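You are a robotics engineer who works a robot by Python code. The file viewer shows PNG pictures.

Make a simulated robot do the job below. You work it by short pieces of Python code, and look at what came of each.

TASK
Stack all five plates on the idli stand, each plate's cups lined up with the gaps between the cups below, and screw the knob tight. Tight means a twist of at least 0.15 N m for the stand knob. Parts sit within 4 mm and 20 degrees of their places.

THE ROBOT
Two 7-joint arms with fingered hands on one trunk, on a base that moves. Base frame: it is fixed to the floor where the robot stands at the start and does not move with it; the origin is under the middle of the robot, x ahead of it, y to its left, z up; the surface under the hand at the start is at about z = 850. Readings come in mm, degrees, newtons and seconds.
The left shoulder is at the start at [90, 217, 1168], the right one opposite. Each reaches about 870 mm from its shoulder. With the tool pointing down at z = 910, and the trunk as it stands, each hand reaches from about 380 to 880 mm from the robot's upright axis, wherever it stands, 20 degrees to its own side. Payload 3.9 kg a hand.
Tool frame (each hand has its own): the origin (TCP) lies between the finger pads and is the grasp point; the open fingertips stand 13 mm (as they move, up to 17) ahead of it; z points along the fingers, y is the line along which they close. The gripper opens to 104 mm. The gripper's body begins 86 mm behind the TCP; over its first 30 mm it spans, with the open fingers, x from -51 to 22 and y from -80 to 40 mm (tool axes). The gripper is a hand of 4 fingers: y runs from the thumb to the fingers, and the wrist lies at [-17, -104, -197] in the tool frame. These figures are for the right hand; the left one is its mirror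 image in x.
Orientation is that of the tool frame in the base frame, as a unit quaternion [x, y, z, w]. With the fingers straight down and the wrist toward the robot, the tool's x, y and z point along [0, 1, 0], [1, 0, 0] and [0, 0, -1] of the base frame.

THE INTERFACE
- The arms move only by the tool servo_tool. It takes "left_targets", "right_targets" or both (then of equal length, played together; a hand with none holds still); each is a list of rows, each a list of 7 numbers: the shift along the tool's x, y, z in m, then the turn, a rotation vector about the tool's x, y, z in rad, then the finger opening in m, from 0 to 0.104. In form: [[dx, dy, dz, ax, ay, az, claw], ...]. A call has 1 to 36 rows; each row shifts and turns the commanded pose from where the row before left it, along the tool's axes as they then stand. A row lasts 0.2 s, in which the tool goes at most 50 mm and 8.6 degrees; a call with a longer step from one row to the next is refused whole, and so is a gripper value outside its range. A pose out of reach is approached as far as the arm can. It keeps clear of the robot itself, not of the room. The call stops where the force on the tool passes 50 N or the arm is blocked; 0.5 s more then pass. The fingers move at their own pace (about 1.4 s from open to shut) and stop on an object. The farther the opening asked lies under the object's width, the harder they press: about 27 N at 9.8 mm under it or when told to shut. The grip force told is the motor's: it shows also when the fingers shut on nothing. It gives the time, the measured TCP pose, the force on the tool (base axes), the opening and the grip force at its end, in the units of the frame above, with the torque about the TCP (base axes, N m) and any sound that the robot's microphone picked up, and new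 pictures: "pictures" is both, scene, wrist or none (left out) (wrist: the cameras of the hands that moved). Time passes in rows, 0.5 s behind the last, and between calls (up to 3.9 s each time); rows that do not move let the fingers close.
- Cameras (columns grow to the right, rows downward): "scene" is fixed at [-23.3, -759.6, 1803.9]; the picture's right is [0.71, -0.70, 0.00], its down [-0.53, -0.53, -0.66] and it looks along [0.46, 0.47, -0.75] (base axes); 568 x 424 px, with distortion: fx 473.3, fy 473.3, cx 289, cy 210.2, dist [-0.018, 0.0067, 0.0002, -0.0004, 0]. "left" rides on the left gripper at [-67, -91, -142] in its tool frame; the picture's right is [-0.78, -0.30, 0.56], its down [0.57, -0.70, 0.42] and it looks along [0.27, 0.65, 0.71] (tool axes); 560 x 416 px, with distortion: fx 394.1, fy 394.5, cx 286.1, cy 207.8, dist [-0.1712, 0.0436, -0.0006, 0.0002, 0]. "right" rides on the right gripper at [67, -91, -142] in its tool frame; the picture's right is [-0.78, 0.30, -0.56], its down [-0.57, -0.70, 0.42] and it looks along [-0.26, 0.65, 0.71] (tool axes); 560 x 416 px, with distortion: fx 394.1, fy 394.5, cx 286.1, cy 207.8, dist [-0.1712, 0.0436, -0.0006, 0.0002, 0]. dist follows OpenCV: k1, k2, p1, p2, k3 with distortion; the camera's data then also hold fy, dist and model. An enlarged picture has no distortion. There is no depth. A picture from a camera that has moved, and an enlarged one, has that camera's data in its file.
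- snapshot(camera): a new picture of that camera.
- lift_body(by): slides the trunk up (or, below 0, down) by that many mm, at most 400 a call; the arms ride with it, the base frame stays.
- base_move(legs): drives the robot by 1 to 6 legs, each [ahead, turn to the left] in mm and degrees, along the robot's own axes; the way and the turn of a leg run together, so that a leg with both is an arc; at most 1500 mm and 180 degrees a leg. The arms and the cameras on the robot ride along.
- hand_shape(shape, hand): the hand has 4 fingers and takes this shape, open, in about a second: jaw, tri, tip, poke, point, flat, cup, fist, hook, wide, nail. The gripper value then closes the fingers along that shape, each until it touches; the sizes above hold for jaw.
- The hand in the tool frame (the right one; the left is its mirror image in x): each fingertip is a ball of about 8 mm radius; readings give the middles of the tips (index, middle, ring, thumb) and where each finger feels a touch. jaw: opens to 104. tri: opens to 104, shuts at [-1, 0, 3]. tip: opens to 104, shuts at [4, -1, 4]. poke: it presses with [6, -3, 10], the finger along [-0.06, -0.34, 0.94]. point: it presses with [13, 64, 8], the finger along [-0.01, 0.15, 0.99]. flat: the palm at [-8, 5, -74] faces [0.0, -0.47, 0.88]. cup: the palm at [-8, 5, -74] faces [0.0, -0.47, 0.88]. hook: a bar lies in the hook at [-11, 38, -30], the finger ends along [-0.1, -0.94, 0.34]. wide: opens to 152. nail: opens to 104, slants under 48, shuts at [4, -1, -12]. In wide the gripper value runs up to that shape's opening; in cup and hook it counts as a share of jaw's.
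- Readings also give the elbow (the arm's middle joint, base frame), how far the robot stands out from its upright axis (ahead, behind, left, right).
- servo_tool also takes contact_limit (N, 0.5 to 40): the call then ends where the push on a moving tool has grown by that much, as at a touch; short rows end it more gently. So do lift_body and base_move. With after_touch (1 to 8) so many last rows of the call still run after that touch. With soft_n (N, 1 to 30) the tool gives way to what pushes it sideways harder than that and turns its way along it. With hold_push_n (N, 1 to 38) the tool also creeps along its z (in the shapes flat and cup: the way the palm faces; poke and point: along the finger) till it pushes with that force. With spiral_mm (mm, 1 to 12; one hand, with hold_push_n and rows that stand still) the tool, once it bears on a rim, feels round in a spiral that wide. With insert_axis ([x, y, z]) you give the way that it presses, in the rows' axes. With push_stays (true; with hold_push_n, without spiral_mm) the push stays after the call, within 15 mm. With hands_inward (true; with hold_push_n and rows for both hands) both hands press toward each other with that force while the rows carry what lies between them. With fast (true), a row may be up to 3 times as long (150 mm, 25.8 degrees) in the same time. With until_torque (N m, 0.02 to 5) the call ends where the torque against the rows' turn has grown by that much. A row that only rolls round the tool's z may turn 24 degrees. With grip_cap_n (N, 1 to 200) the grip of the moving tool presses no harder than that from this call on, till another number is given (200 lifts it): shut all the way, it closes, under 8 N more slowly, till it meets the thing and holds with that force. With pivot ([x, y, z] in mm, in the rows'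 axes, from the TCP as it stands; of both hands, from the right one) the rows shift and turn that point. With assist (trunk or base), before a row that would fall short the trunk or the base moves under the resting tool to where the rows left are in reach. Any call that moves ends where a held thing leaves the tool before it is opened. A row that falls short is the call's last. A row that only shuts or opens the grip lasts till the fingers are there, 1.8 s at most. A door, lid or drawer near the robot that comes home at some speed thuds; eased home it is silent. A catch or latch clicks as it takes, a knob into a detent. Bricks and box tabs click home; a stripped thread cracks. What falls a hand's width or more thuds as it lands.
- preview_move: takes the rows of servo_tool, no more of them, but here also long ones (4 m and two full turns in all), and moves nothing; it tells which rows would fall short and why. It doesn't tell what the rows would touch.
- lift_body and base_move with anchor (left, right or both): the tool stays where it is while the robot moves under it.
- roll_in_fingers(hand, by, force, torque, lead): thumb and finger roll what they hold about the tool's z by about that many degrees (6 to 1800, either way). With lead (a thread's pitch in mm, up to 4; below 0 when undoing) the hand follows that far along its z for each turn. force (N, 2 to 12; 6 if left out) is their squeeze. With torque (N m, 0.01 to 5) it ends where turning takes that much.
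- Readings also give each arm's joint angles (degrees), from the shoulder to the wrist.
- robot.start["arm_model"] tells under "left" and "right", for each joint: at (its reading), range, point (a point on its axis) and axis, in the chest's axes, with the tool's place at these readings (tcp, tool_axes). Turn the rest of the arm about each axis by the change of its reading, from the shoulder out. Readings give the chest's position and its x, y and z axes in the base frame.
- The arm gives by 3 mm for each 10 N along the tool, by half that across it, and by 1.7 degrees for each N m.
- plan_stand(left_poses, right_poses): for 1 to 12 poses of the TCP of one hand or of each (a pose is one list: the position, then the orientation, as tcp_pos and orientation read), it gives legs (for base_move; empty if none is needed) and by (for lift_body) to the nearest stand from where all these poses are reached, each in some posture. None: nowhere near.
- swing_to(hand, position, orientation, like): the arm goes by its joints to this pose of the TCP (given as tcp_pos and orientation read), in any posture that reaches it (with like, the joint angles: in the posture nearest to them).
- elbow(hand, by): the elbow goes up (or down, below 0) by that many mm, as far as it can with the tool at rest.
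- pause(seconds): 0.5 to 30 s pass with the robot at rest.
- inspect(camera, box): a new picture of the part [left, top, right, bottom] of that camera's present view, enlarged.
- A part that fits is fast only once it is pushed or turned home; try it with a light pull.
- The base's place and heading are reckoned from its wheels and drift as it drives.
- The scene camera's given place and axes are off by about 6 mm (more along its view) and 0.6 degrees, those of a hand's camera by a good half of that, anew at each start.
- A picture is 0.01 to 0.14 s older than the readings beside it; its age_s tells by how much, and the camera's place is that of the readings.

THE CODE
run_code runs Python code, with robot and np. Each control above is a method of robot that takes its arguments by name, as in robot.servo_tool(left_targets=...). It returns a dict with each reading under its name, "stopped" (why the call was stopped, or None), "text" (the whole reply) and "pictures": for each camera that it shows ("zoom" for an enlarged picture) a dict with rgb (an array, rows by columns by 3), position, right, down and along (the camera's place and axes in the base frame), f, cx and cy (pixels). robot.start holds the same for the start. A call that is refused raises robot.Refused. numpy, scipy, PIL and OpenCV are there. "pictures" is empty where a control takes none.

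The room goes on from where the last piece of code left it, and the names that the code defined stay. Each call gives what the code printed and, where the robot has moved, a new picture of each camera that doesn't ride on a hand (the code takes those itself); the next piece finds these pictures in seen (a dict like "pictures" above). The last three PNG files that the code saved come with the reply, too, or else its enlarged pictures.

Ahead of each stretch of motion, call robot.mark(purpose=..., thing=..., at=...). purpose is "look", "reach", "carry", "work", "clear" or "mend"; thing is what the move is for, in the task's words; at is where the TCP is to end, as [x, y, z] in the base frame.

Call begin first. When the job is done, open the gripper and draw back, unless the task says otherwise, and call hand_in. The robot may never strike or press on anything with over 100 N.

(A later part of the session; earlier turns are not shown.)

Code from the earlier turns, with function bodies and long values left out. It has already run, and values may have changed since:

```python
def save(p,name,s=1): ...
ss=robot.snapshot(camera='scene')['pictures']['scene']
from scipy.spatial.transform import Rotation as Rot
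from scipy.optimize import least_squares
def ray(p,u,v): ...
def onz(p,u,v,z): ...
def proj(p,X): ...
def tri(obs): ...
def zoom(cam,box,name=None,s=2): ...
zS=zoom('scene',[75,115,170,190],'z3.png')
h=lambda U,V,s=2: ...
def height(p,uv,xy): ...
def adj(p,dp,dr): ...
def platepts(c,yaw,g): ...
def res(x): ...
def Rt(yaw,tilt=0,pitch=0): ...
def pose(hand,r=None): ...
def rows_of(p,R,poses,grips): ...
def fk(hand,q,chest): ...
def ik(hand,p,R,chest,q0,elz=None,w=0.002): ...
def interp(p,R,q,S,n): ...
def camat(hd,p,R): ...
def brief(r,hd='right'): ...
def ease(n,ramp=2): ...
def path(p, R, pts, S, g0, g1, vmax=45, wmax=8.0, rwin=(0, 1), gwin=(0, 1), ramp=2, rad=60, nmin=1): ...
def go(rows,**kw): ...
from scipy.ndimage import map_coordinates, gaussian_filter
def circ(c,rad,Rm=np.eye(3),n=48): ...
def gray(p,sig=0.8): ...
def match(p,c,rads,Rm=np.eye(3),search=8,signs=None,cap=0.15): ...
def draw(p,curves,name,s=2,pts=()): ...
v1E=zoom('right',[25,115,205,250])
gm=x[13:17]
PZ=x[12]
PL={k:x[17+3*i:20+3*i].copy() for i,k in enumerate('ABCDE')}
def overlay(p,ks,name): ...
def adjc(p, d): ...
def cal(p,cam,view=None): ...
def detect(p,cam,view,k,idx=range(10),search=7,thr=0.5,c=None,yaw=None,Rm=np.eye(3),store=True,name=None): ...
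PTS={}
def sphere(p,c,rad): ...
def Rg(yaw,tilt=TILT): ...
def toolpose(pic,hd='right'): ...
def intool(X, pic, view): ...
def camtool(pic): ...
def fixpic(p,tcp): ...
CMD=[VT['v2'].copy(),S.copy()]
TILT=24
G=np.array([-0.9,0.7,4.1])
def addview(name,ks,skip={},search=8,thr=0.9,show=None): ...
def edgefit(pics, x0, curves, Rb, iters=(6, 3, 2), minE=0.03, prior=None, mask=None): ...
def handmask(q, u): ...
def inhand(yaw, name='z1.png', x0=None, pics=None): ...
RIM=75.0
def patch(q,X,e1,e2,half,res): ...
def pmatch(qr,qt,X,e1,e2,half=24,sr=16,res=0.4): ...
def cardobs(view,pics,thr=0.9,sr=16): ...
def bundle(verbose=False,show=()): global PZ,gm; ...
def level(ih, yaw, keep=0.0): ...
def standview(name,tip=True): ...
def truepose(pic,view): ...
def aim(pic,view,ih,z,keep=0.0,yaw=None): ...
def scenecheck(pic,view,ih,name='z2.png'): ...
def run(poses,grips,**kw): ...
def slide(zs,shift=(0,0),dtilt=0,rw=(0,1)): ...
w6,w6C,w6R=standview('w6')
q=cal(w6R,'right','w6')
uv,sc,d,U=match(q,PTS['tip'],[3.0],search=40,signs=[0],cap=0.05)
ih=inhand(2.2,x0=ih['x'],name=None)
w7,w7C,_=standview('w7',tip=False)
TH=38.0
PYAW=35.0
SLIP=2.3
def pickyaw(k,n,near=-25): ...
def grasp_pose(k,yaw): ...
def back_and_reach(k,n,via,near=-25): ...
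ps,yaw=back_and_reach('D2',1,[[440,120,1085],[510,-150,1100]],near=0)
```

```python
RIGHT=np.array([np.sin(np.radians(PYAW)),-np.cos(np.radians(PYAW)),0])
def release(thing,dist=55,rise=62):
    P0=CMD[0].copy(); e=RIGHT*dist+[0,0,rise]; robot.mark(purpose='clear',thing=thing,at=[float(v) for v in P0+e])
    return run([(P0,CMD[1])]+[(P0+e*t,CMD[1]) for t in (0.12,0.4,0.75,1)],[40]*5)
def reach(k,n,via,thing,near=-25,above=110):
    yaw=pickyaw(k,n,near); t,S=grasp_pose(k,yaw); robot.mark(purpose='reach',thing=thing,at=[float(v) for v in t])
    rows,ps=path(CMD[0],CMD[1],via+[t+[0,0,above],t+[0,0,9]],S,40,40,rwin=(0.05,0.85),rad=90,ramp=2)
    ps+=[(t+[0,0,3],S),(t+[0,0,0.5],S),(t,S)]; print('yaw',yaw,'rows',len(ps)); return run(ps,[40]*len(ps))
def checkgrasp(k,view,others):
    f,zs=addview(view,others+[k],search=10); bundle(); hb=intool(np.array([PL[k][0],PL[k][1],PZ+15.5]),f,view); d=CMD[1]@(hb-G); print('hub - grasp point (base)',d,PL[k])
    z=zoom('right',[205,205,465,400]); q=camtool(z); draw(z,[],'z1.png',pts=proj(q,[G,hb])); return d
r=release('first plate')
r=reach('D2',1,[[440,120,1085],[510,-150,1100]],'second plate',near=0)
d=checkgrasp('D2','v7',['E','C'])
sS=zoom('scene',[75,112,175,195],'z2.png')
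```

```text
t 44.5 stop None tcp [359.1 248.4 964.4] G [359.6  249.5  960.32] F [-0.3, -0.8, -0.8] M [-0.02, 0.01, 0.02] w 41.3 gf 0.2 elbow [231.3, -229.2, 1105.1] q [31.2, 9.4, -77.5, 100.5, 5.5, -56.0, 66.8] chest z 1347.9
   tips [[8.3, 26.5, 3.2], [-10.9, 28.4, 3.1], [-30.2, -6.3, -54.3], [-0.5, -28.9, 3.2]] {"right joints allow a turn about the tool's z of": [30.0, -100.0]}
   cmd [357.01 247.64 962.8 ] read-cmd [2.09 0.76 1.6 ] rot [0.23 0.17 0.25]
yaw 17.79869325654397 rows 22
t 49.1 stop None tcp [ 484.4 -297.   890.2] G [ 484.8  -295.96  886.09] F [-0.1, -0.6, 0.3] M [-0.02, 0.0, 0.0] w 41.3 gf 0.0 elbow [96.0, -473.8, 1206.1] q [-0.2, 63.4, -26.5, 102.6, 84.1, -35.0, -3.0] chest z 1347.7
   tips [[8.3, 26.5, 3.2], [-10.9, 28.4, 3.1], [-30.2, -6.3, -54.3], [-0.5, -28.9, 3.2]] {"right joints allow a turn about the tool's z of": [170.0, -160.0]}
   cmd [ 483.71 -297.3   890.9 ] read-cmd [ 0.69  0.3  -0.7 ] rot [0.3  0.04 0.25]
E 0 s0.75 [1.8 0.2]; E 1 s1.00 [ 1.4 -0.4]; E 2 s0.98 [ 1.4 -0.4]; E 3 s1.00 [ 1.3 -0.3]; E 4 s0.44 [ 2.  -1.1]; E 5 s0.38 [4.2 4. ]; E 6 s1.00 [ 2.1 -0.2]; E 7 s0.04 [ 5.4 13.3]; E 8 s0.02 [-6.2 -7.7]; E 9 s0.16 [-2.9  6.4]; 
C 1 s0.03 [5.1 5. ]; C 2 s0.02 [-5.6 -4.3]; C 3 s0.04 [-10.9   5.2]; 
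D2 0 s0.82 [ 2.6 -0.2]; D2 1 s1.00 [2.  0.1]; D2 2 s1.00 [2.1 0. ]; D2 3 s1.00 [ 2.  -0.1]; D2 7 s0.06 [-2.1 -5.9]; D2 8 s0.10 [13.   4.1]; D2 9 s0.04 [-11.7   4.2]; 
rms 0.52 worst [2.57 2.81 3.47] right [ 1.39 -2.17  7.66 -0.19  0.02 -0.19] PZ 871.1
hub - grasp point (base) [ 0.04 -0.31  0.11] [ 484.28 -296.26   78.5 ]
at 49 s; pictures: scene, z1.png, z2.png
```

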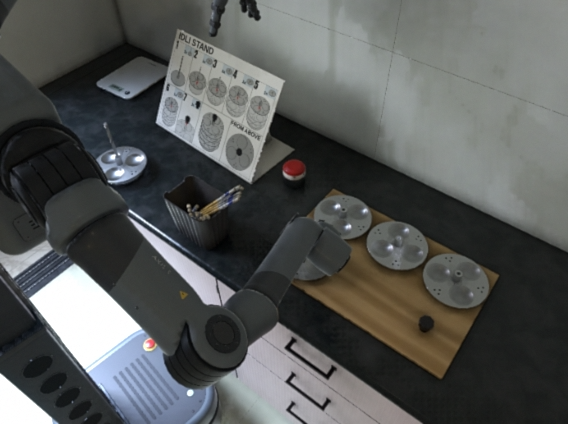

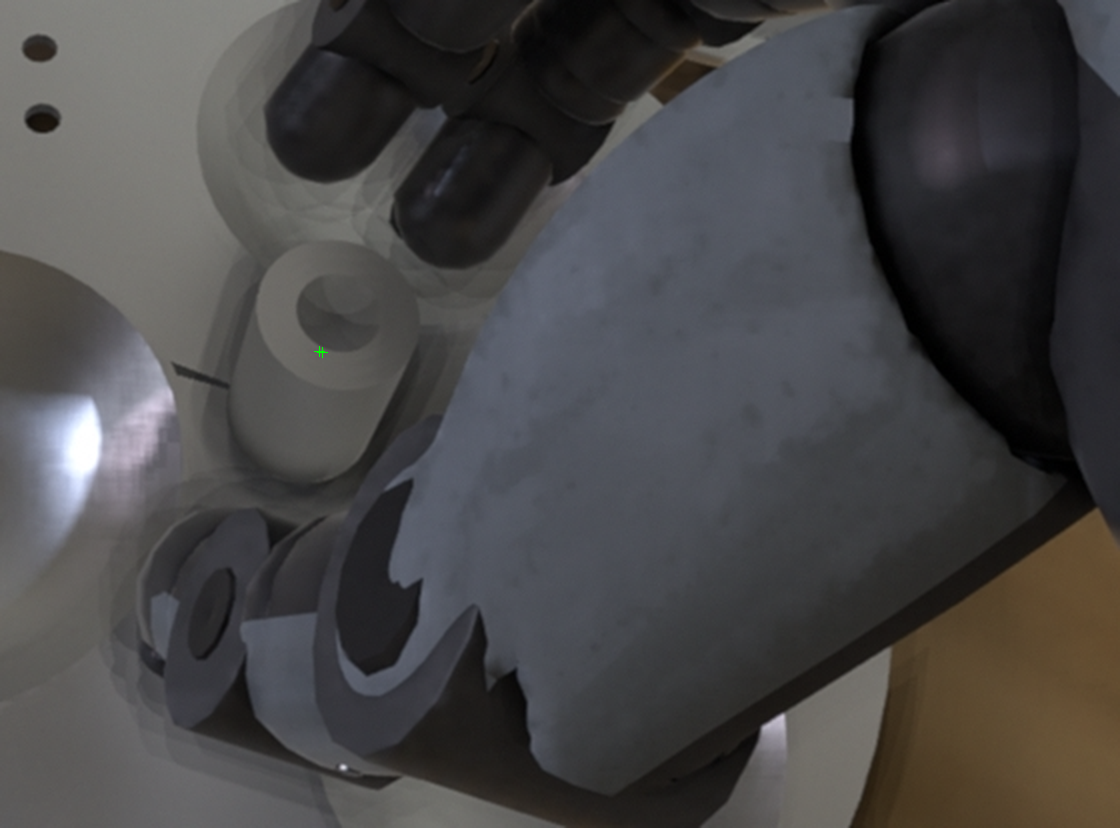

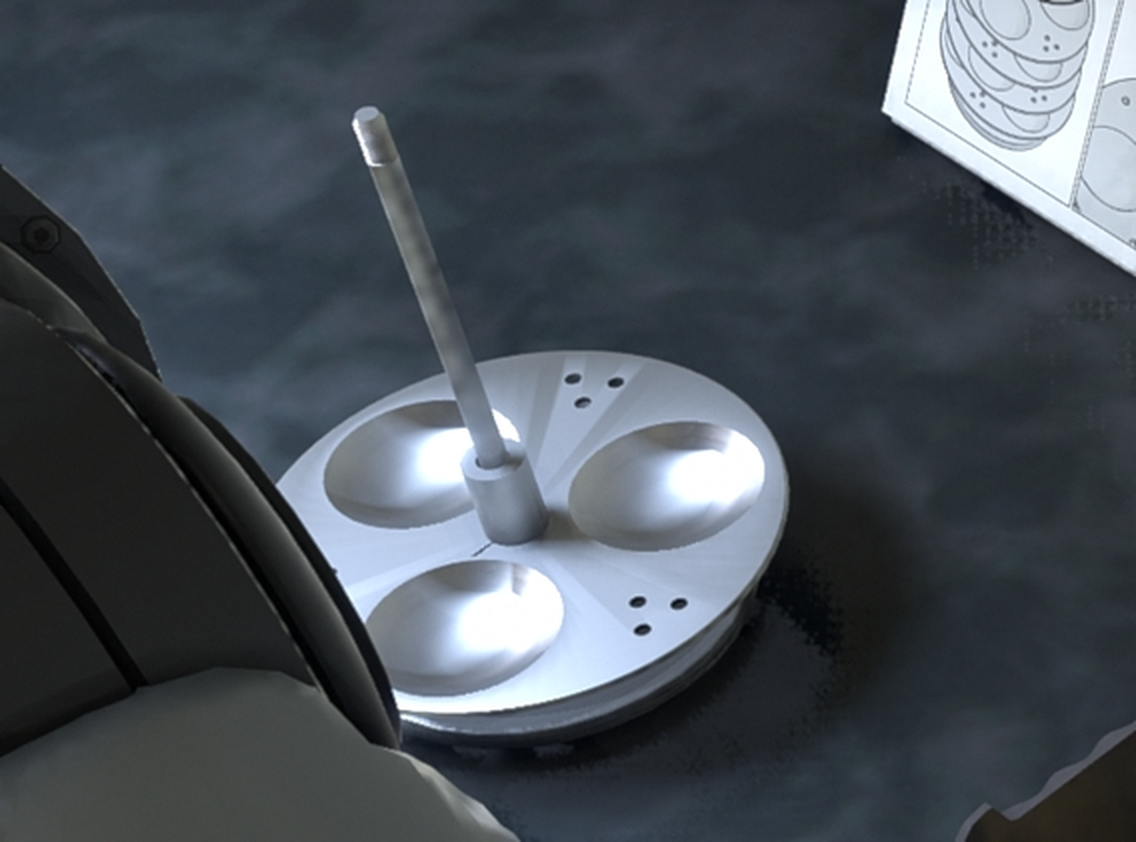

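```python
q=cal(v1E,'right','v1'); Q=np.array([onz(q,*h(*u),PZ) for u in [(429,590),(807,548),(665,435),(590,705)]])[:,:2]
sc_=least_squares(lambda y:np.linalg.norm(Q-y[:2],axis=1)-y[2],np.r_[Q.mean(0),27]); CUPR=sc_.x[2]; e=sc_.x[:2]-PL['E'][:2]; CUPD=np.linalg.norm(e); print(CUPR,CUPD,np.degrees(np.arctan2(e[1],e[0]))-PL['E'][2],sc_.fun)
def plate_curves(w=0.5):
    P=platepts(np.zeros(3),0,gm)
    return [(P[j],2.3,24,1,1) for j in range(1,10)]+[(P[0],9.0,72,0,0.7),(P[0],4.6,48,0,0.7),((0,0,0),RIM,300,0,0.4)]+[((CUPD*np.cos(a),CUPD*np.sin(a),0),CUPR,100,0,w) for a in np.radians([60,180,300])]
def stacktop(n,yaw,name='z2.png'):
    c=np.r_[PTS['tip'][:2],PTS['collar'][2]+2+27*n]; u=proj(cal(ss,'scene'),c)[0]; z=zoom('scene',[u[0]-47,u[1]-44,u[0]+47,u[1]+27]); q=cal(z,'scene'); P=platepts(np.zeros(3),0,gm)
    g=gray(q); best=None
    for y in np.arange(0,120,1.5):
        X=c+platepts(np.zeros(3),y,gm)[1:]; v=0
        for dz in (0,):
            u=proj(q,X); ring=np.mean([map_coordinates(g,(u+o)[:,::-1].T,order=1,mode='nearest') for o in ([7,0],[-7,0],[0,5],[0,-5])],0); v=np.sum(np.clip(ring-map_coordinates(g,u[:,::-1].T,order=1,mode='nearest'),0,0.5))
        if best is None or v>best[0]: best=(v,y)
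    y0=(best[1]-yaw+60)%120-60+yaw
    x,s,M,world=edgefit([q],np.r_[c,0,0,y0],plate_curves(0.3),np.eye(3),iters=(5,3,2),prior=np.array([.3,.3,1,.3,.3,5])/3)
    print('stack top: centre',x[:3],'off axis',x[:2]-PTS['tip'][:2],'tilt',x[3:5],'yaw %.1f (coarse %.1f, score %.1f)'%(x[5],y0,best[0]))
    draw(q,[proj(q,world(x,circ(np.array(c_,float),rad,n=n_))) for c_,rad,n_,_,_ in plate_curves()]+[proj(q,circ(PTS['tip'],3))],name); return x
def tipcheck():
    u=proj(cal(ss,'scene'),PTS['tip'])[0]; z=zoom('scene',[u[0]-45,u[1]-25,u[0]+45,u[1]+42]); q=cal(z,'scene'); uv,sc,d,U=match(q,PTS['tip']-[0,0,2],[4.0],search=8,signs=[-1],cap=0.1)
    a=patch(cal(zS,'scene')|{'_g0.6':gray(zS,0.6)},PTS['tip']-[0,0,6],q['right'],q['down'],22,0.4); m=pmatch(cal(zS,'scene')|{'_g0.6':gray(zS,0.6)},q,PTS['tip']-[0,0,6],q['right'],q['down'],half=22)
    print('rod tip moved (scene right, down) mm',None if m is None else (np.array([q['right'],q['down']])@(m[0]-PTS['tip']+[0,0,6]),m[1]))
x1=stacktop(0,38); tipcheck()
```

```text
27.271614674506804 41.789289576510384 -179.75642880600685 [-0.01 -0.01  0.01  0.01]
stack top: centre [324.05 292.66 882.8 ] off axis [-0.68  0.01] tilt [-0.17  0.04] yaw 38.2 (coarse 39.0, score 3.5)
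rod tip moved (scene right, down) mm (array([-0.1 ,  0.17]), np.float32(0.9823799))
at 49 s; pictures: z2.png
```

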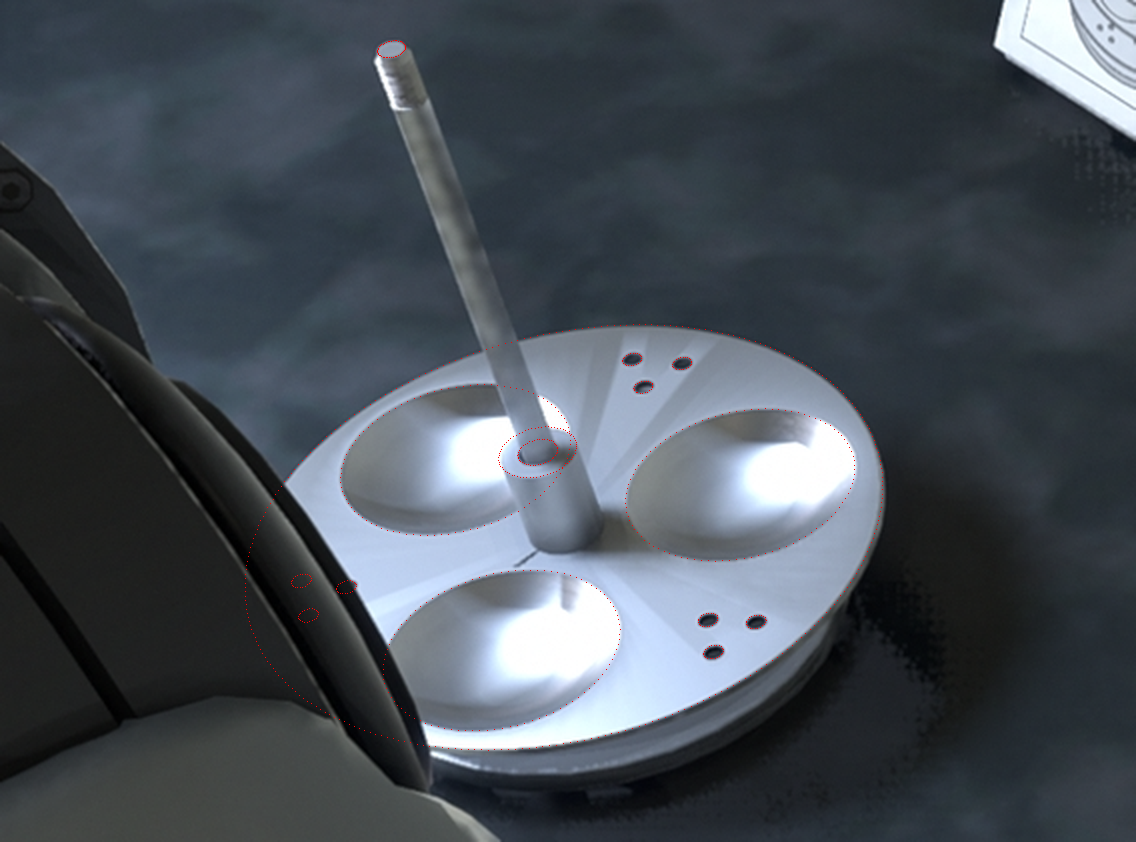

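```python
def inhand(yaw,name='z1.png',x0=None,pics=None):
    zs=pics or [zoom('right',[85,175,405,415]),zoom('right',[240,250,320,310]),zoom('right',[95,190,285,330]),zoom('right',[95,290,265,416]),zoom('right',[260,300,420,416])]
    L=Rt(0,TILT); qs=[]
    for z in zs:
        q=camtool(z); q['position']=L@q['position']
        for k in('right','down','along'): q[k]=L@q[k]
        qs.append(q)
    P=platepts(np.zeros(3),0,gm); x=np.array(x0,float)
    if len(x)==5:
        lean=Rot.from_rotvec(np.radians([-x[4],x[3],0])); x=np.r_[x[:3],np.degrees((lean*Rot.from_euler('z',yaw,degrees=True)).as_rotvec())]
    Rm=Rot.from_rotvec(np.radians(x[3:])).as_matrix(); ob=[]
    for j in range(10):
        X=x[:3]+Rm@P[j]; u=proj(qs[0],X)
        if not(8<u[0,0]<552 and 8<u[0,1]<408) or not(j==0 or handmask(qs[0],u)[0]): continue
        uv,s,d,U=match(qs[0],X,[2.3],Rm,14,[0],cap=0.12) if j else match(qs[0],X,[9.0,4.6],Rm,10,[0,0],cap=0.04)
        if s>(0.8 if j else 0.55): ob.append((j,uv))
    f=lambda y:np.r_[np.ravel([proj(qs[0],y[:3]+Rot.from_rotvec(np.radians(y[3:])).as_matrix()@P[j])[0]-uv for j,uv in ob]),(y-x)/[1.5,1.5,1.5,4,4,6]]
    x=least_squares(f,x,loss='cauchy').x
    curves=[(c,rad,n,0,w) for c,rad,n,sg,w in plate_curves(0.5)]
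    x,s,M,world=edgefit(qs[:1],x,curves,np.eye(3),mask=handmask,iters=(12,8,5,3))
    x,s,M,world=edgefit(qs,x,curves,np.eye(3),mask=handmask,iters=(5,3,2))
    Rm=Rot.from_rotvec(np.radians(x[3:])).as_matrix(); n=Rm[:,2]; yw=np.degrees(np.arctan2(Rm[1,0],Rm[0,0]))
    print('in hand: centre',x[:3],'bore mouth',x[:3]-2*n,'lean(deg; ahead,left)',np.degrees(n[:2]),'yaw %.1f'%yw,'n',len(ob),len(s.fun),'med %.2f'%np.median(np.abs(s.fun)))
    if name: draw(qs[0],[proj(qs[0],world(x,circ(np.array(c,float),rad,n=n_*2))) for c,rad,n_,_,_ in curves],name)
    return dict(x=x,c=L.T@x[:3],R=L.T@Rm,yaw=yw,pics=zs)
LEAN=[-1.8,2.2,-18.7,4.7,-5.5]
def guess(lean=LEAN):
    L=Rt(0,TILT); return dict(c=L.T@np.array(lean[:3]),R=L.T@Rot.from_rotvec(np.radians([-lean[4],lean[3],0])).as_matrix())
def carry(thing,n,via,lift=130):
    g=guess(); S=level(g,PYAW); t=np.r_[PTS['tip'][:2],PTS['tip'][2]+2+11]-S@g['c']
    rows,ps=path(CMD[0],CMD[1],[CMD[0]+[0,0,lift]]+via+[t+[12,-45,30],t+[0,0,14]],S,0,0,rwin=(0.12,0.93),rad=90,ramp=3)
    ps+=[(t+[0,0,8],S),(t+[0,0,3],S),(t,S),(t,S)]; return ps
def grip():
    r=run([(CMD[0],CMD[1])],[0],grip_cap_n=10); tc=r.get('right_touch'); ok=r['stopped'] is None and tc is not None and all(tc[i] is not None for i in(0,1,3)) and 8<r['right_grip_width']<15
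    print('held',ok); return ok
ps=carry('second plate',1,[[525,-230,1095],[510,-100,1115],[440,60,1105]]); print(len(ps),[tuple(int(v) for v in a) for a,b in ps])
pv=robot.preview_move(right_targets=rows_of(CMD[0],CMD[1],ps,[0]*len(ps))); print(pv['text'])
if pv['text'].startswith('every row') and grip():
    robot.mark(purpose='carry',thing='second plate',at=[325,293,928])
    r=run(ps,[0]*len(ps))
    w8,w8C,_=standview('w8',tip=False); save(w8,'r.png',2)
    ih=inhand(63,x0=LEAN); cardobs('w8',w8C); bundle(show=['w8']); t,S=aim(w8,'w8',ih,1030); print('true-cmd',truepose(w8,'w8')[0]-CMD[0]); scenecheck(w8,'w8',ih)
```

```text
25 [(483, -297, 901), (483, -297, 923), (484, -296, 956), (487, -290, 1000), (496, -275, 1040), (511, -248, 1071), (518, -211, 1092), (517, -169, 1104), (510, -126, 1109), (499, -83, 1111), (484, -42, 1111), (466, -1, 1108), (448, 37, 1106), (429, 77, 1103), (408, 116, 1100), (387, 154, 1097), (367, 193, 1093), (347, 232, 1088), (334, 262, 1082), (327, 282, 1076), (325, 292, 1073), (325, 292, 1067), (325, 292, 1062), (325, 292, 1059), (325, 292, 1059)]
every row is in reach
right fingertips at the last pose, as now bent (base frame): [[342.0, 315.0, 1062.0], [354.0, 301.0, 1056.0], [343.0, 249.0, 1101.0], [301.0, 276.0, 1055.0]]
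t 51.0 stop None tcp [ 484.5 -297.1  890.5] G [ 484.9  -296.06  886.39] F [-1.0, -0.8, -0.4] M [0.0, -0.01, 0.03] w 11.0 gf 5.8 elbow [96.0, -473.8, 1206.1] q [-0.2, 63.5, -26.4, 102.7, 84.1, -35.0, -3.0] chest z 1347.7
   tips [[8.1, 14.3, 3.5], [-10.5, 13.2, 3.8], [-30.2, -6.3, -54.3], [-0.6, -16.5, 4.2]] {'right_mean force': [0.09, -0.13, 0.22], 'right_touch': [[5.2, 7.2, 3.5], [-8.7, 7.6, 5.1], None, [-1.0, -7.7, 3.4]], "right joints allow a turn about the tool's z of": [170.0, -160.0]}
   cmd [ 483.71 -297.3   890.9 ] read-cmd [ 0.79  0.2  -0.4 ] rot [0.3  0.04 0.25]
held True
t 56.2 stop None tcp [ 323.1  290.5 1058.7] G [ 323.68  291.46 1054.6 ] F [-0.2, 0.6, -0.8] M [0.01, -0.02, 0.01] w 12.6 gf 10.2 elbow [278.7, -179.3, 1143.5] q [44.6, 2.0, -78.8, 106.0, 11.2, -72.2, 75.3] chest z 1347.7
   tips [[7.8, 14.3, 3.1], [-11.1, 12.0, 2.8], [-30.3, -5.3, -63.9], [-0.1, -12.6, 2.1]] {'right_touch': [[4.6, 9.6, 1.7], [-6.8, 8.8, 6.0], None, [-1.0, -7.0, 1.9]], "right joints allow a turn about the tool's z of": [30.0, -60.0]}
   cmd [ 325.16  292.47 1059.42] read-cmd [-2.06 -1.97 -0.72] rot [-0.02  0.17 -0.13]
in hand: centre [  0.2    3.29 -19.01] bore mouth [  0.02   3.61 -20.97] lean(deg; ahead,left) [ 5.31 -8.97] yaw 66.1 n 4 909 med 0.23
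w8 card points 6
rms 0.54 worst [2.57 3.67 5.16] right [ 1.39 -2.17  7.61 -0.19  0.02 -0.18] PZ 871.2
  w8 [-0.43  0.05  0.24  0.01 -0.08  0.02] [0.54 0.55 0.43]
mouth [ 324.22  294.26 1037.69] off [-0.54  1.69 10.1 ] lean [ 2.89 -2.41] plate yaw 101.6
true-cmd [-1.34 -0.47 -0.58]
  hole 7 s 1.00 seen-predicted mm (right,down) [0.36 0.2 ]
  hole 8 s 1.00 seen-predicted mm (right,down) [0.45 0.19]
  hole 9 s 1.00 seen-predicted mm (right,down) [0.44 0.23]
at 56 s; pictures: scene, r.png, z1.png, z2.png
```

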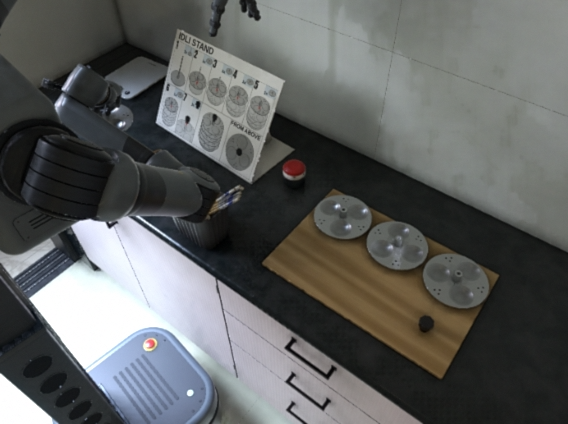

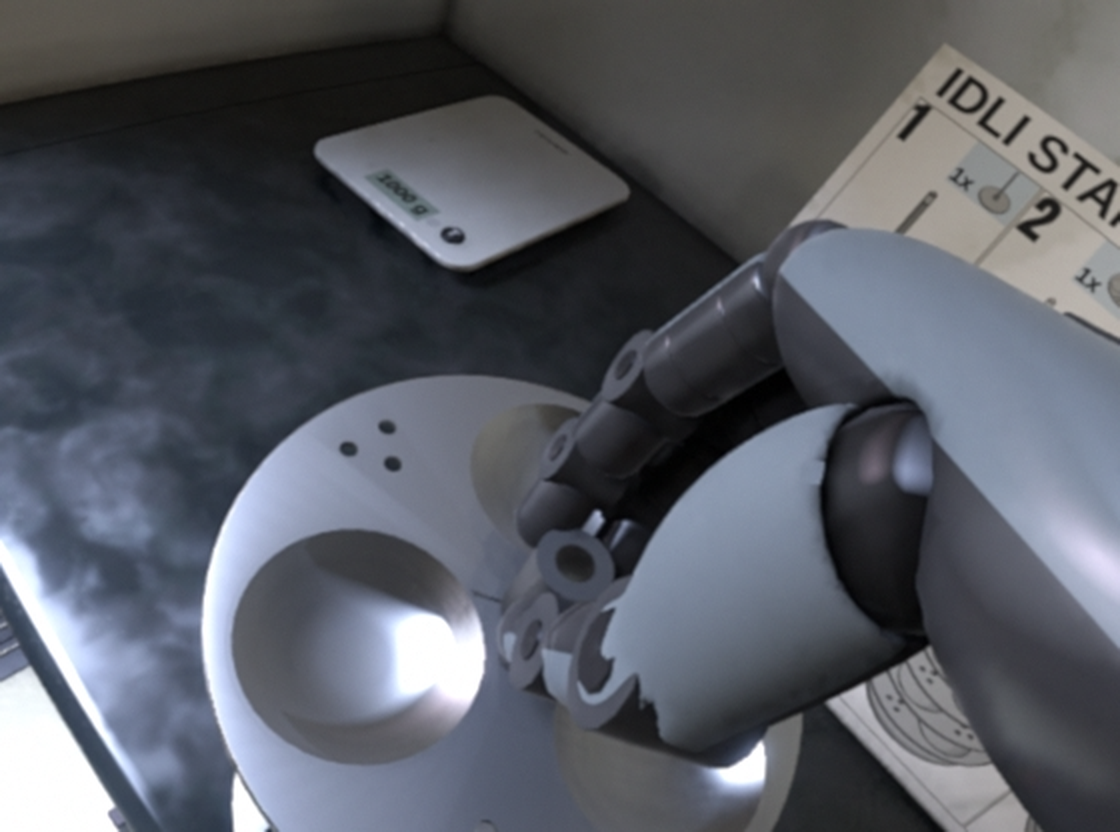

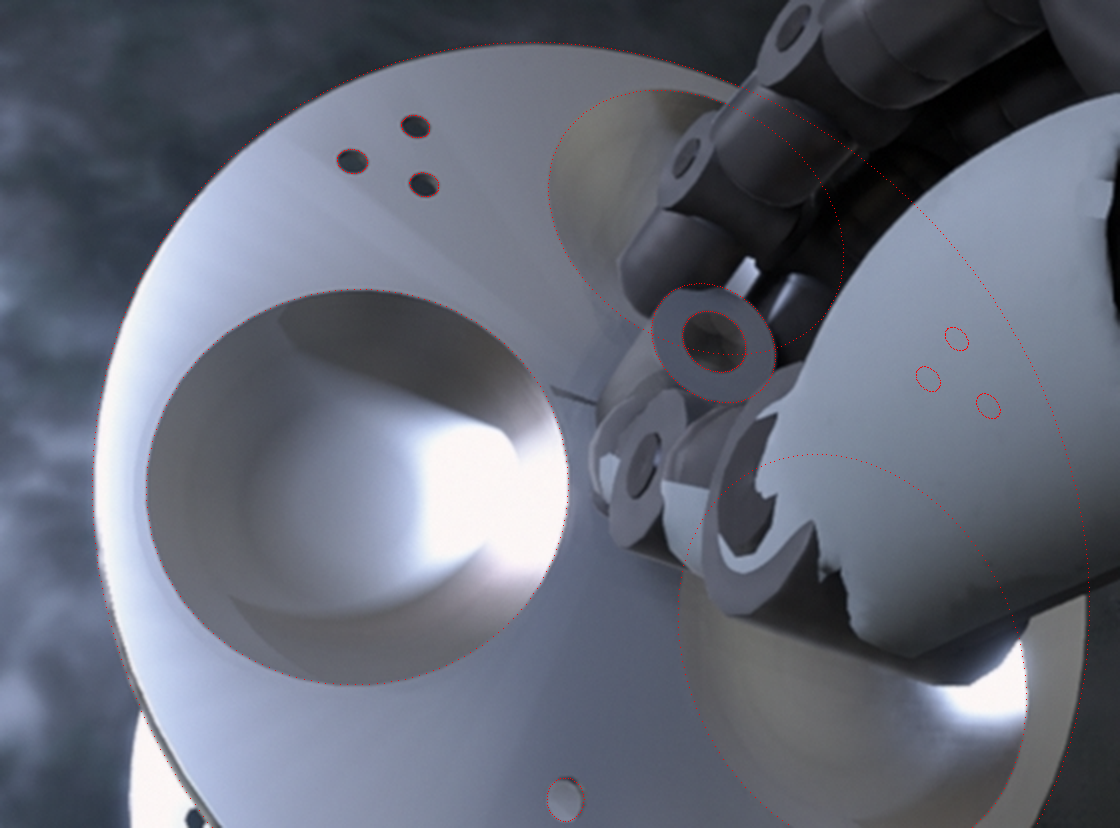

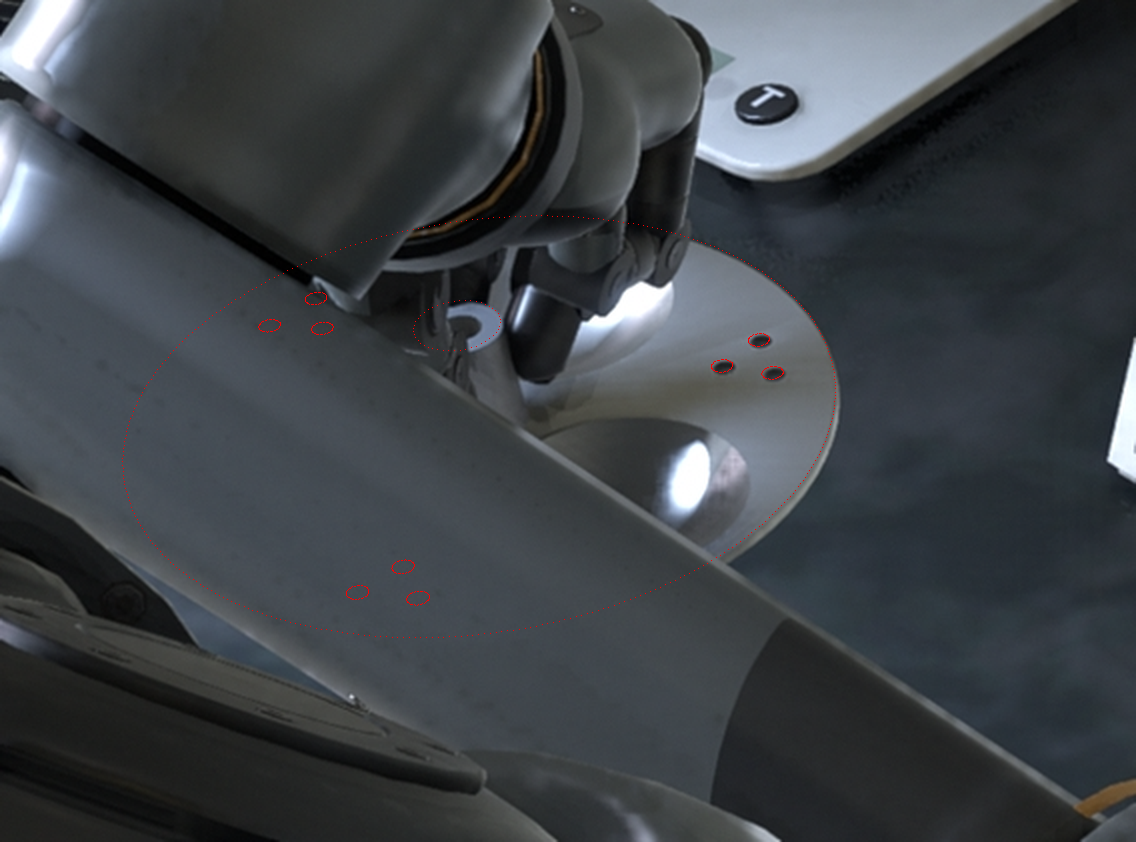

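```python
def insert(pic,view,ih,n,keep=0.5,back=0.0,extra=(0,0),err=(-0.2,-0.45),share=0.5):
    p,R=truepose(pic,view); tz=PTS['tip'][2]; seat=PTS['collar'][2]+27*n; mt=ih['c']-2*ih['R'][:,2]; z0=(p+R@mt)[2]
    t,S=aim(pic,view,ih,tz,keep=keep,yaw=TH+60*(n%2)); t[:2]+=share*((p-CMD[0])[:2]-err)+extra
    nrm=S@ih['R'][:,2]; mouth=t+S@mt; ax=S[:,1].copy(); ax[2]=0; ax/=np.linalg.norm(ax)
    hs=[z0-tz-2,(z0-tz)*0.55,3,1,-1,-3,-6,-10]; end=seat-tz
    m=int(np.ceil((hs[-1]-(end+7))/4.9)); hs+=list(np.linspace(hs[-1],end+7,m+1)[1:])+[end+4,end+1.5,end-0.5,end-2.5,end-4]
    out=[]
    for i,hh in enumerate(hs):
        b=np.clip(-hh/22,0,1); f=np.clip((-hh-25)/35,0,1); Q=Rot.from_rotvec(ax*np.radians(back*f)).as_matrix(); mid=mt+13.5*ih['R'][:,2]
        M=mouth+13.5*nrm+[0,0,hh]-np.r_[b*13.5*nrm[:2],0]; P=M-Q@S@mid; Si=Q@S
        if i==0: Si=Rot.from_rotvec(0.6*Rot.from_matrix(S@CMD[1].T).as_rotvec()).as_matrix()@CMD[1]; P=np.r_[CMD[0][:2]+0.7*(P-CMD[0])[:2],P[2]]
        out.append((P,Si))
    return out
ps=insert(w8,'w8',ih,1,keep=0.5,back=1.3,extra=(-0.15,0.15)); print(len(ps),[a for a,b in ps[:9]],ps[-1][0])
r=run(ps,[0]*len(ps),contact_limit=4)
def seated(view,yaw):
    global ih
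    w,wC,_=standview(view,tip=False); save(w,'r.png',2); ih=inhand(yaw,x0=ih['x'],name=None); cardobs(view,wC); bundle(show=[view]); aim(w,view,ih,900); print('true-cmd',truepose(w,view)[0]-CMD[0]); return w
w9=seated('w9',66)
```

```text
mouth [ 324.22  294.26 1037.69] off [-0.54  1.69 10.1 ] lean [ 2.89 -2.41] plate yaw 101.6
35 [array([ 324.58,  291.74, 1057.44]), array([ 324.33,  291.43, 1054.9 ]), array([ 324.33,  291.43, 1052.35]), array([ 324.33,  291.43, 1050.35]), array([ 324.32,  291.45, 1048.35]), array([ 324.3 ,  291.48, 1046.35]), array([ 324.27,  291.52, 1043.35]), array([ 324.22,  291.58, 1039.35]), array([ 324.17,  291.65, 1034.64])] [324.18 291.61 924.88]
t 63.9 stop stopped in row 35 (right hand): the force on the tool changed by as much as was asked; the commanded pose now lies on the row's line, as far along as the tool got tcp [324.5 292.  928.6] G [325.19 292.88 924.49] F [0.7, 1.0, 1.3] M [-0.01, -0.01, -0.01] w 12.7 gf 10.2 elbow [244.9, -185.0, 1116.2] q [37.0, 1.4, -88.9, 89.3, -2.2, -57.2, 84.5] chest z 1348.0
   tips [[7.9, 12.8, 3.5], [-11.3, 11.2, 2.1], [-30.3, -5.3, -63.9], [-0.1, -12.6, 2.1]] {'right_touch': [[5.2, 8.2, 1.8], [-5.8, 7.6, 7.7], None, [-0.3, -7.1, 2.7]], "right joints allow a turn about the tool's z of": [20.0, -110.0], 'stopped in row 35 (right hand)': "the force on the tool changed by as much as was asked; the commanded pose now lies on the row's line, as far along as the tool got"}
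   cmd [324.18 291.61 928.6 ] read-cmd [0.32 0.39 0.  ] rot [-0.42  0.17  0.05]
in hand: centre [ -0.89   2.99 -18.53] bore mouth [ -1.13   3.28 -20.49] lean(deg; ahead,left) [ 6.82 -8.17] yaw 71.2 n 5 848 med 0.23
w9 card points 3
rms 0.53 worst [2.56 3.68 5.16] right [ 1.39 -2.17  7.67 -0.19  0.02 -0.18] PZ 871.1
  w9 [ 0.2   0.24 -0.02 -0.01  0.02  0.05] [0.55 0.53 0.58]
mouth [324.34 292.94 907.92] off [  -0.45    0.3  -119.63] lean [ 2.81 -0.76] plate yaw 103.1
true-cmd [0.18 0.08 0.07]
at 64 s; pictures: scene, r.png
```

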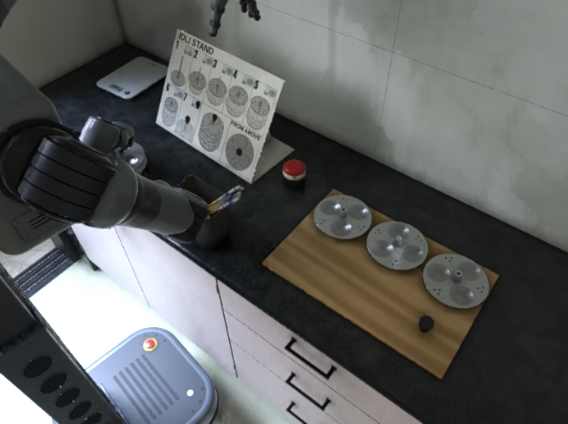

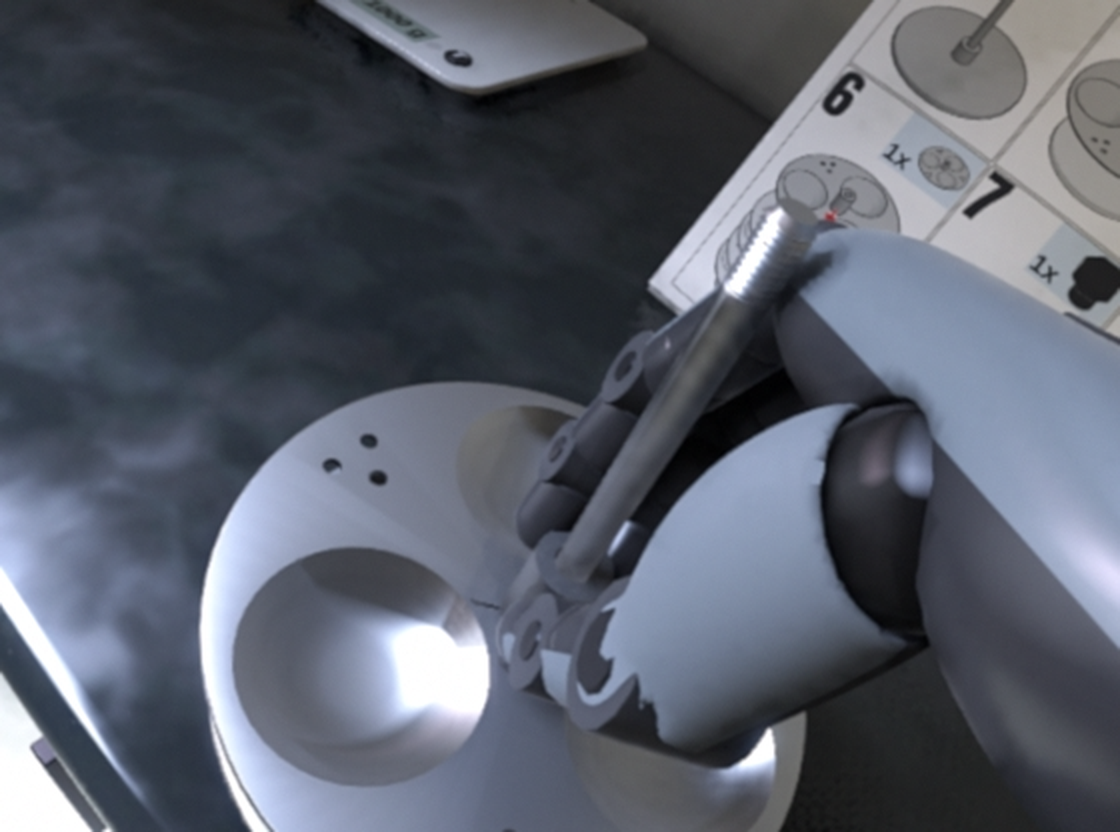

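```python
TH=40.0; SLIP=4.0
r=release('second plate')
r=reach('C',2,[[445,120,1085],[545,-150,1095]],'third plate',near=-25)
d=checkgrasp('C','v8',['E','A'])
x2=stacktop(1,103); tipcheck()
```

```text
t 66.4 stop None tcp [354.1 246.5 991.5] G [354.78 247.39 987.4 ] F [0.2, -0.4, -0.3] M [0.0, 0.02, -0.02] w 40.4 gf 0.1 elbow [268.7, -226.5, 1131.9] q [40.2, 11.0, -82.7, 104.8, 5.1, -63.5, 78.8] chest z 1348.3
   tips [[9.3, 28.9, 4.0], [-11.6, 28.2, 4.3], [-30.5, -6.9, -53.9], [0.8, -28.6, 3.4]] {"right joints allow a turn about the tool's z of": [40.0, -120.0]}
   cmd [355.73 246.56 990.6 ] read-cmd [-1.63 -0.06  0.9 ] rot [-0.27  0.22  0.05]
yaw -27.521240245933654 rows 25
t 71.4 stop None tcp [ 664.2 -433.1  891.5] G [ 665.21 -432.67  887.39] F [-0.8, -0.7, 0.2] M [0.01, 0.0, -0.03] w 40.4 gf 0.2 elbow [203.2, -434.4, 1195.7] q [25.6, 54.4, -43.2, 66.8, 50.9, -24.4, 56.1] chest z 1348.4
   tips [[9.3, 28.9, 4.0], [-11.6, 28.2, 4.3], [-30.5, -6.9, -53.9], [0.8, -28.6, 3.4]] {"right joints allow a turn about the tool's z of": [80.0, -10.0]}
   cmd [ 664.53 -434.66  890.7 ] read-cmd [-0.33  1.56  0.8 ] rot [ 0.02 -0.03  0.09]
E 7 s0.93 [ 2.2 -2.9]; E 8 s0.96 [ 2.5 -3. ]; E 9 s0.95 [ 4.3 -1.1]; 
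A 0 s0.09 [ 8.9 -4.6]; A 1 s0.04 [ 0.8 -1.9]; A 2 s0.15 [-1.5 -8.3]; A 3 s0.49 [ 5.  -8.4]; A 4 s0.08 [-8.2  9.9]; A 5 s0.09 [-11.  -1.]; A 6 s0.04 [7.7 9.9]; A 7 s0.05 [-3.8  9.4]; A 8 s0.02 [10.5  9.2]; A 9 s0.03 [ 4.6 -8.5]; 
C 0 s0.88 [ 1.2 -1. ]; C 1 s1.00 [ 1.6 -1.2]; C 2 s1.00 [ 1.4 -0.9]; C 3 s1.00 [ 1.5 -1.2]; C 4 s0.28 [12.  12.6]; C 5 s0.49 [-0.2  0.4]; C 7 s0.49 [-11.2  -3.1]; C 8 s0.42 [-4.5 -8.8]; C 9 s0.45 [4.8 1.4]; 
rms 0.55 worst [3.21 3.68 5.15] right [ 1.43 -2.12  7.47 -0.19  0.02 -0.18] PZ 871.2
hub - grasp point (base) [ 0.09 -1.39  0.1 ] [ 665.43 -434.36   93.48]
stack top: centre [324.39 292.52 909.84] off axis [-0.3   0.02] tilt [0.01 0.17] yaw 104.3 (coarse 105.0, score 4.2)
rod tip moved (scene right, down) mm (array([-0.11,  0.16]), np.float32(0.9817778))
at 71 s; pictures: scene, z1.png, z2.png
```

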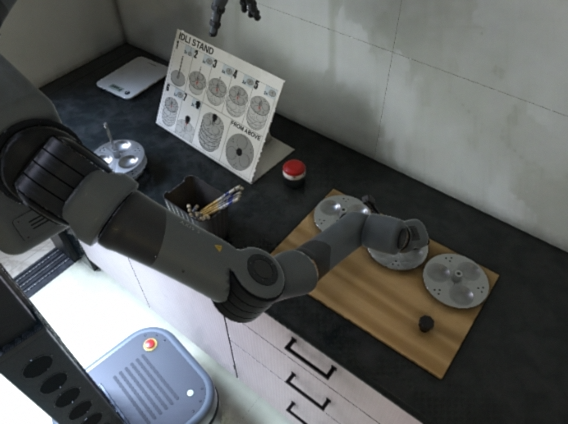

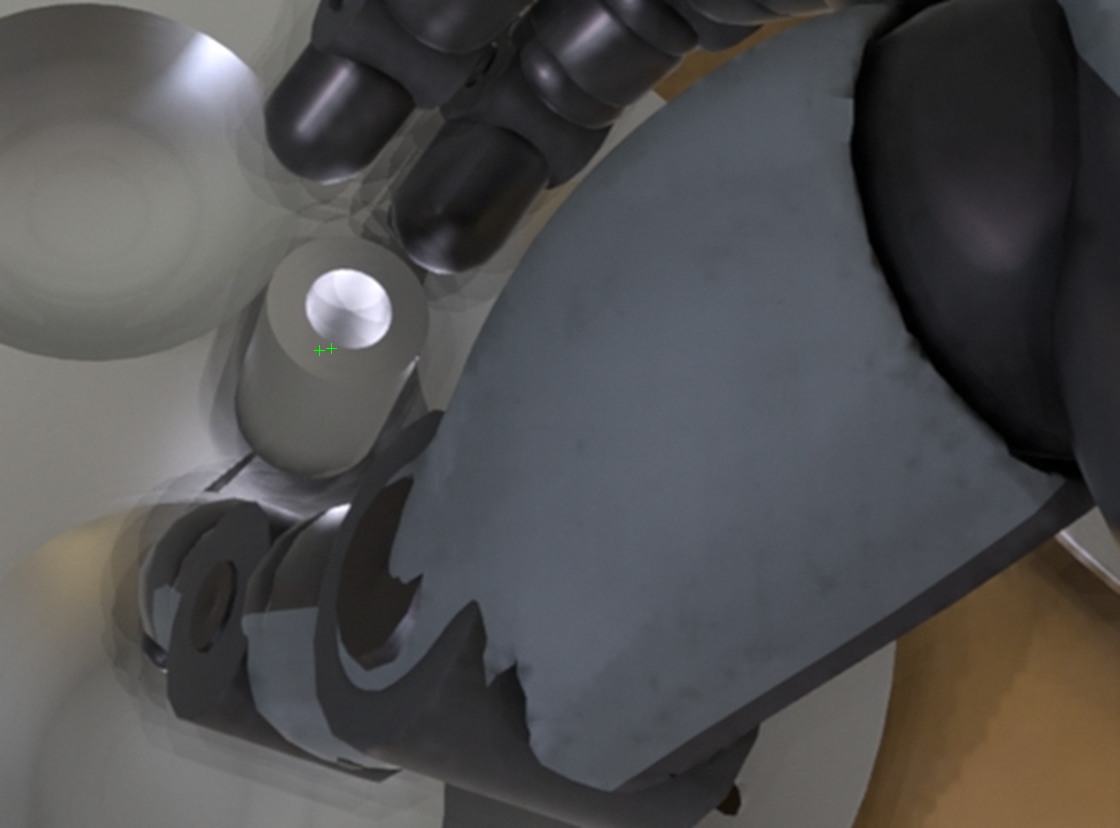

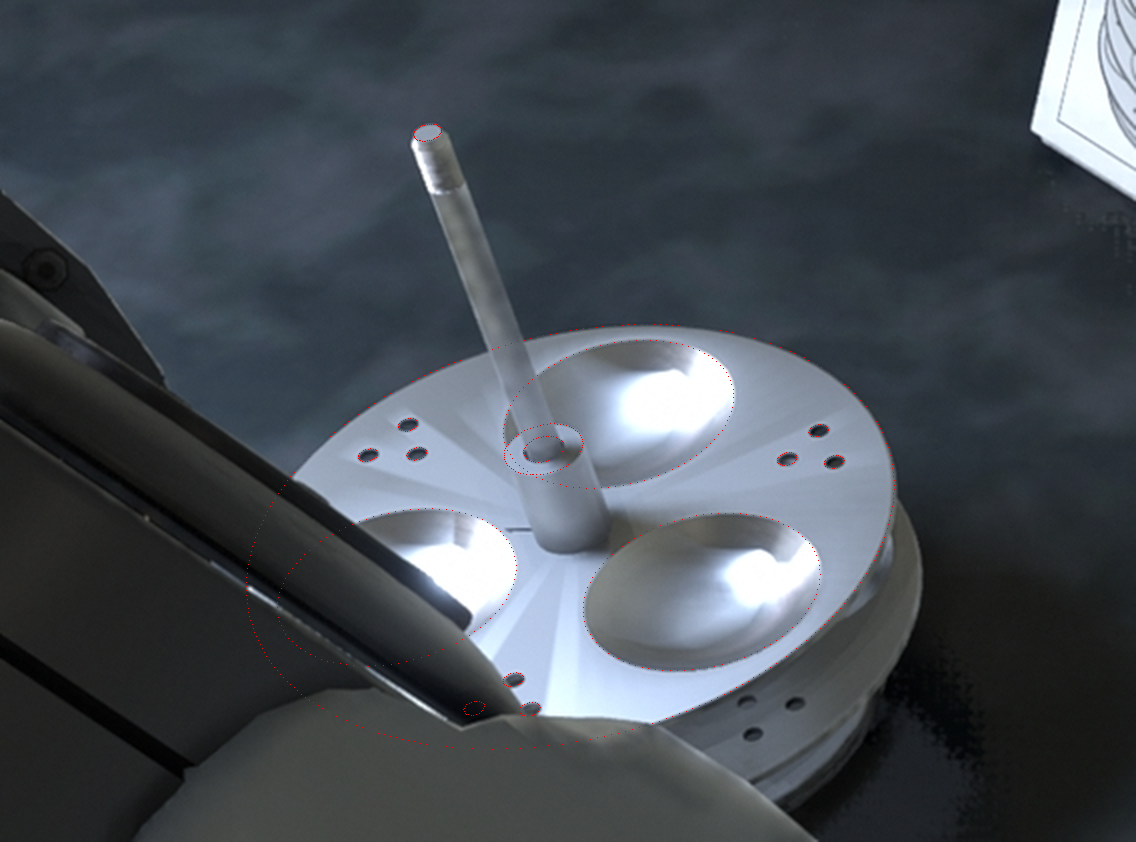

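```python
TH=41.0
def grip(d=None):
    ps=([] if d is None else [(CMD[0]+d,CMD[1])]); e=CMD[0]+(0 if d is None else d)
    r=run(ps+[(e,CMD[1])]*3,[30]*len(ps)+[0,0,0],grip_cap_n=10); tc=r.get('right_touch'); ok=r['stopped'] is None and tc is not None and all(tc[i] is not None for i in(0,1,3)) and 8<r['right_grip_width']<15
    print('held',ok); return ok
LEAN=[-1.0,2.6,-18.8,5.0,-6.5]
def carry(thing,n,via,lift=110):
    g=guess(LEAN); S=level(g,PYAW); t=np.r_[PTS['tip'][:2],PTS['tip'][2]+2+11]-S@g['c']
    rows,ps=path(CMD[0],CMD[1],[CMD[0]+[0,0,lift]]+via+[t+[12,-45,30],t+[0,0,14]],S,0,0,rwin=(0.1,0.93),rad=90,ramp=3)
    ps+=[(t+[0,0,8],S),(t+[0,0,3],S),(t,S),(t,S)]; return ps
def hover(view,yaw):
    global ih
    w,wC,_=standview(view,tip=False); ih=inhand(yaw,x0=LEAN); cardobs(view,wC); bundle(show=[view]); aim(w,view,ih,1030); print('true-cmd',truepose(w,view)[0]-CMD[0]); scenecheck(w,view,ih); return w
via=[[570,-200,1095],[450,60,1105]]
ps=carry('third plate',2,via); print(len(ps),[tuple(int(v) for v in a) for a,b in ps])
pv=robot.preview_move(right_targets=rows_of(CMD[0],CMD[1],ps,[0]*len(ps))); print(pv['text'])
if pv['text'].startswith('every row') and grip(np.array([0,-1.0,0])):
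    robot.mark(purpose='carry',thing='third plate',at=[325,293,955])
    ps=carry('third plate',2,via); r=run(ps,[0]*len(ps))
    w10=hover('w10',4)
```

```text
28 [(664, -434, 901), (664, -434, 923), (662, -429, 955), (654, -410, 993), (642, -379, 1020), (627, -342, 1037), (612, -304, 1052), (596, -267, 1067), (581, -228, 1080), (564, -189, 1089), (547, -150, 1095), (529, -111, 1098), (510, -71, 1099), (492, -32, 1101), (474, 6, 1102), (454, 45, 1102), (434, 83, 1101), (412, 121, 1099), (390, 158, 1096), (368, 195, 1093), (347, 233, 1088), (334, 262, 1082), (327, 281, 1077), (324, 291, 1073), (324, 291, 1067), (324, 291, 1062), (324, 291, 1059), (324, 291, 1059)]
every row is in reach
right fingertips at the last pose, as now bent (base frame): [[341.0, 316.0, 1061.0], [353.0, 301.0, 1055.0], [341.0, 249.0, 1101.0], [301.0, 277.0, 1054.0]]
t 73.7 stop None tcp [ 664.9 -435.3  890.9] G [ 665.92 -434.88  886.79] F [-0.4, -0.1, -0.5] M [0.01, 0.01, 0.0] w 10.3 gf 7.0 elbow [204.4, -436.0, 1195.7] q [25.7, 54.3, -43.2, 66.5, 51.0, -24.3, 55.9] chest z 1348.4
   tips [[7.6, 11.5, 2.8], [-11.1, 11.7, 3.7], [-29.9, -6.9, -60.4], [1.0, -13.4, 2.8]] {'right_mean force': [0.15, -0.06, 0.32], 'right_touch': [[4.5, 7.3, 2.0], [-7.4, 7.4, 5.2], None, [-0.6, -7.9, 1.7]], "right joints allow a turn about the tool's z of": [80.0, -10.0]}
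   cmd [ 664.53 -435.66  890.7 ] read-cmd [0.37 0.36 0.2 ] rot [-0.08 -0.09  0.07]
held True
t 79.4 stop None tcp [ 324.1  294.3 1059.5] G [ 324.77  295.23 1055.4 ] F [-0.4, 0.1, -1.4] M [-0.01, 0.03, 0.0] w 9.8 gf 10.0 elbow [297.7, -178.2, 1164.2] q [49.9, 3.3, -81.5, 106.3, 12.6, -71.4, 80.3] chest z 1348.0
   tips [[8.3, 12.4, 2.5], [-11.2, 10.9, 4.0], [-30.3, -4.5, -64.3], [-0.2, -13.1, 2.1]] {'right_touch': [[5.1, 8.2, 3.0], [-7.0, 7.9, 5.5], None, [0.0, -7.0, 2.3]], "right joints allow a turn about the tool's z of": [30.0, -60.0]}
   cmd [ 324.42  291.76 1059.69] read-cmd [-0.32  2.54 -0.19] rot [ 0.13 -0.2  -0.15]
in hand: centre [ -0.25   3.37 -18.78] bore mouth [ -0.39   3.79 -20.73] lean(deg; ahead,left) [  4.18 -11.95] yaw 3.7 n 7 959 med 0.32
w10 card points 6
rms 0.55 worst [3.21 3.54 5.05] right [ 1.43 -2.13  7.44 -0.19  0.02 -0.18] PZ 871.3
  w10 [-0.45 -0.09  0.04  0.   -0.06 -0.  ] [0.53 0.54 0.4 ]
mouth [ 323.93  295.56 1038.12] off [-0.8   3.1  10.38] lean [ 2.59 -5.08] plate yaw 38.5
true-cmd [-0.84  1.77 -0.59]
  hole 3 s 0.86 seen-predicted mm (right,down) [-4.86  4.68]
at 79 s; pictures: scene, z1.png, z2.png
```

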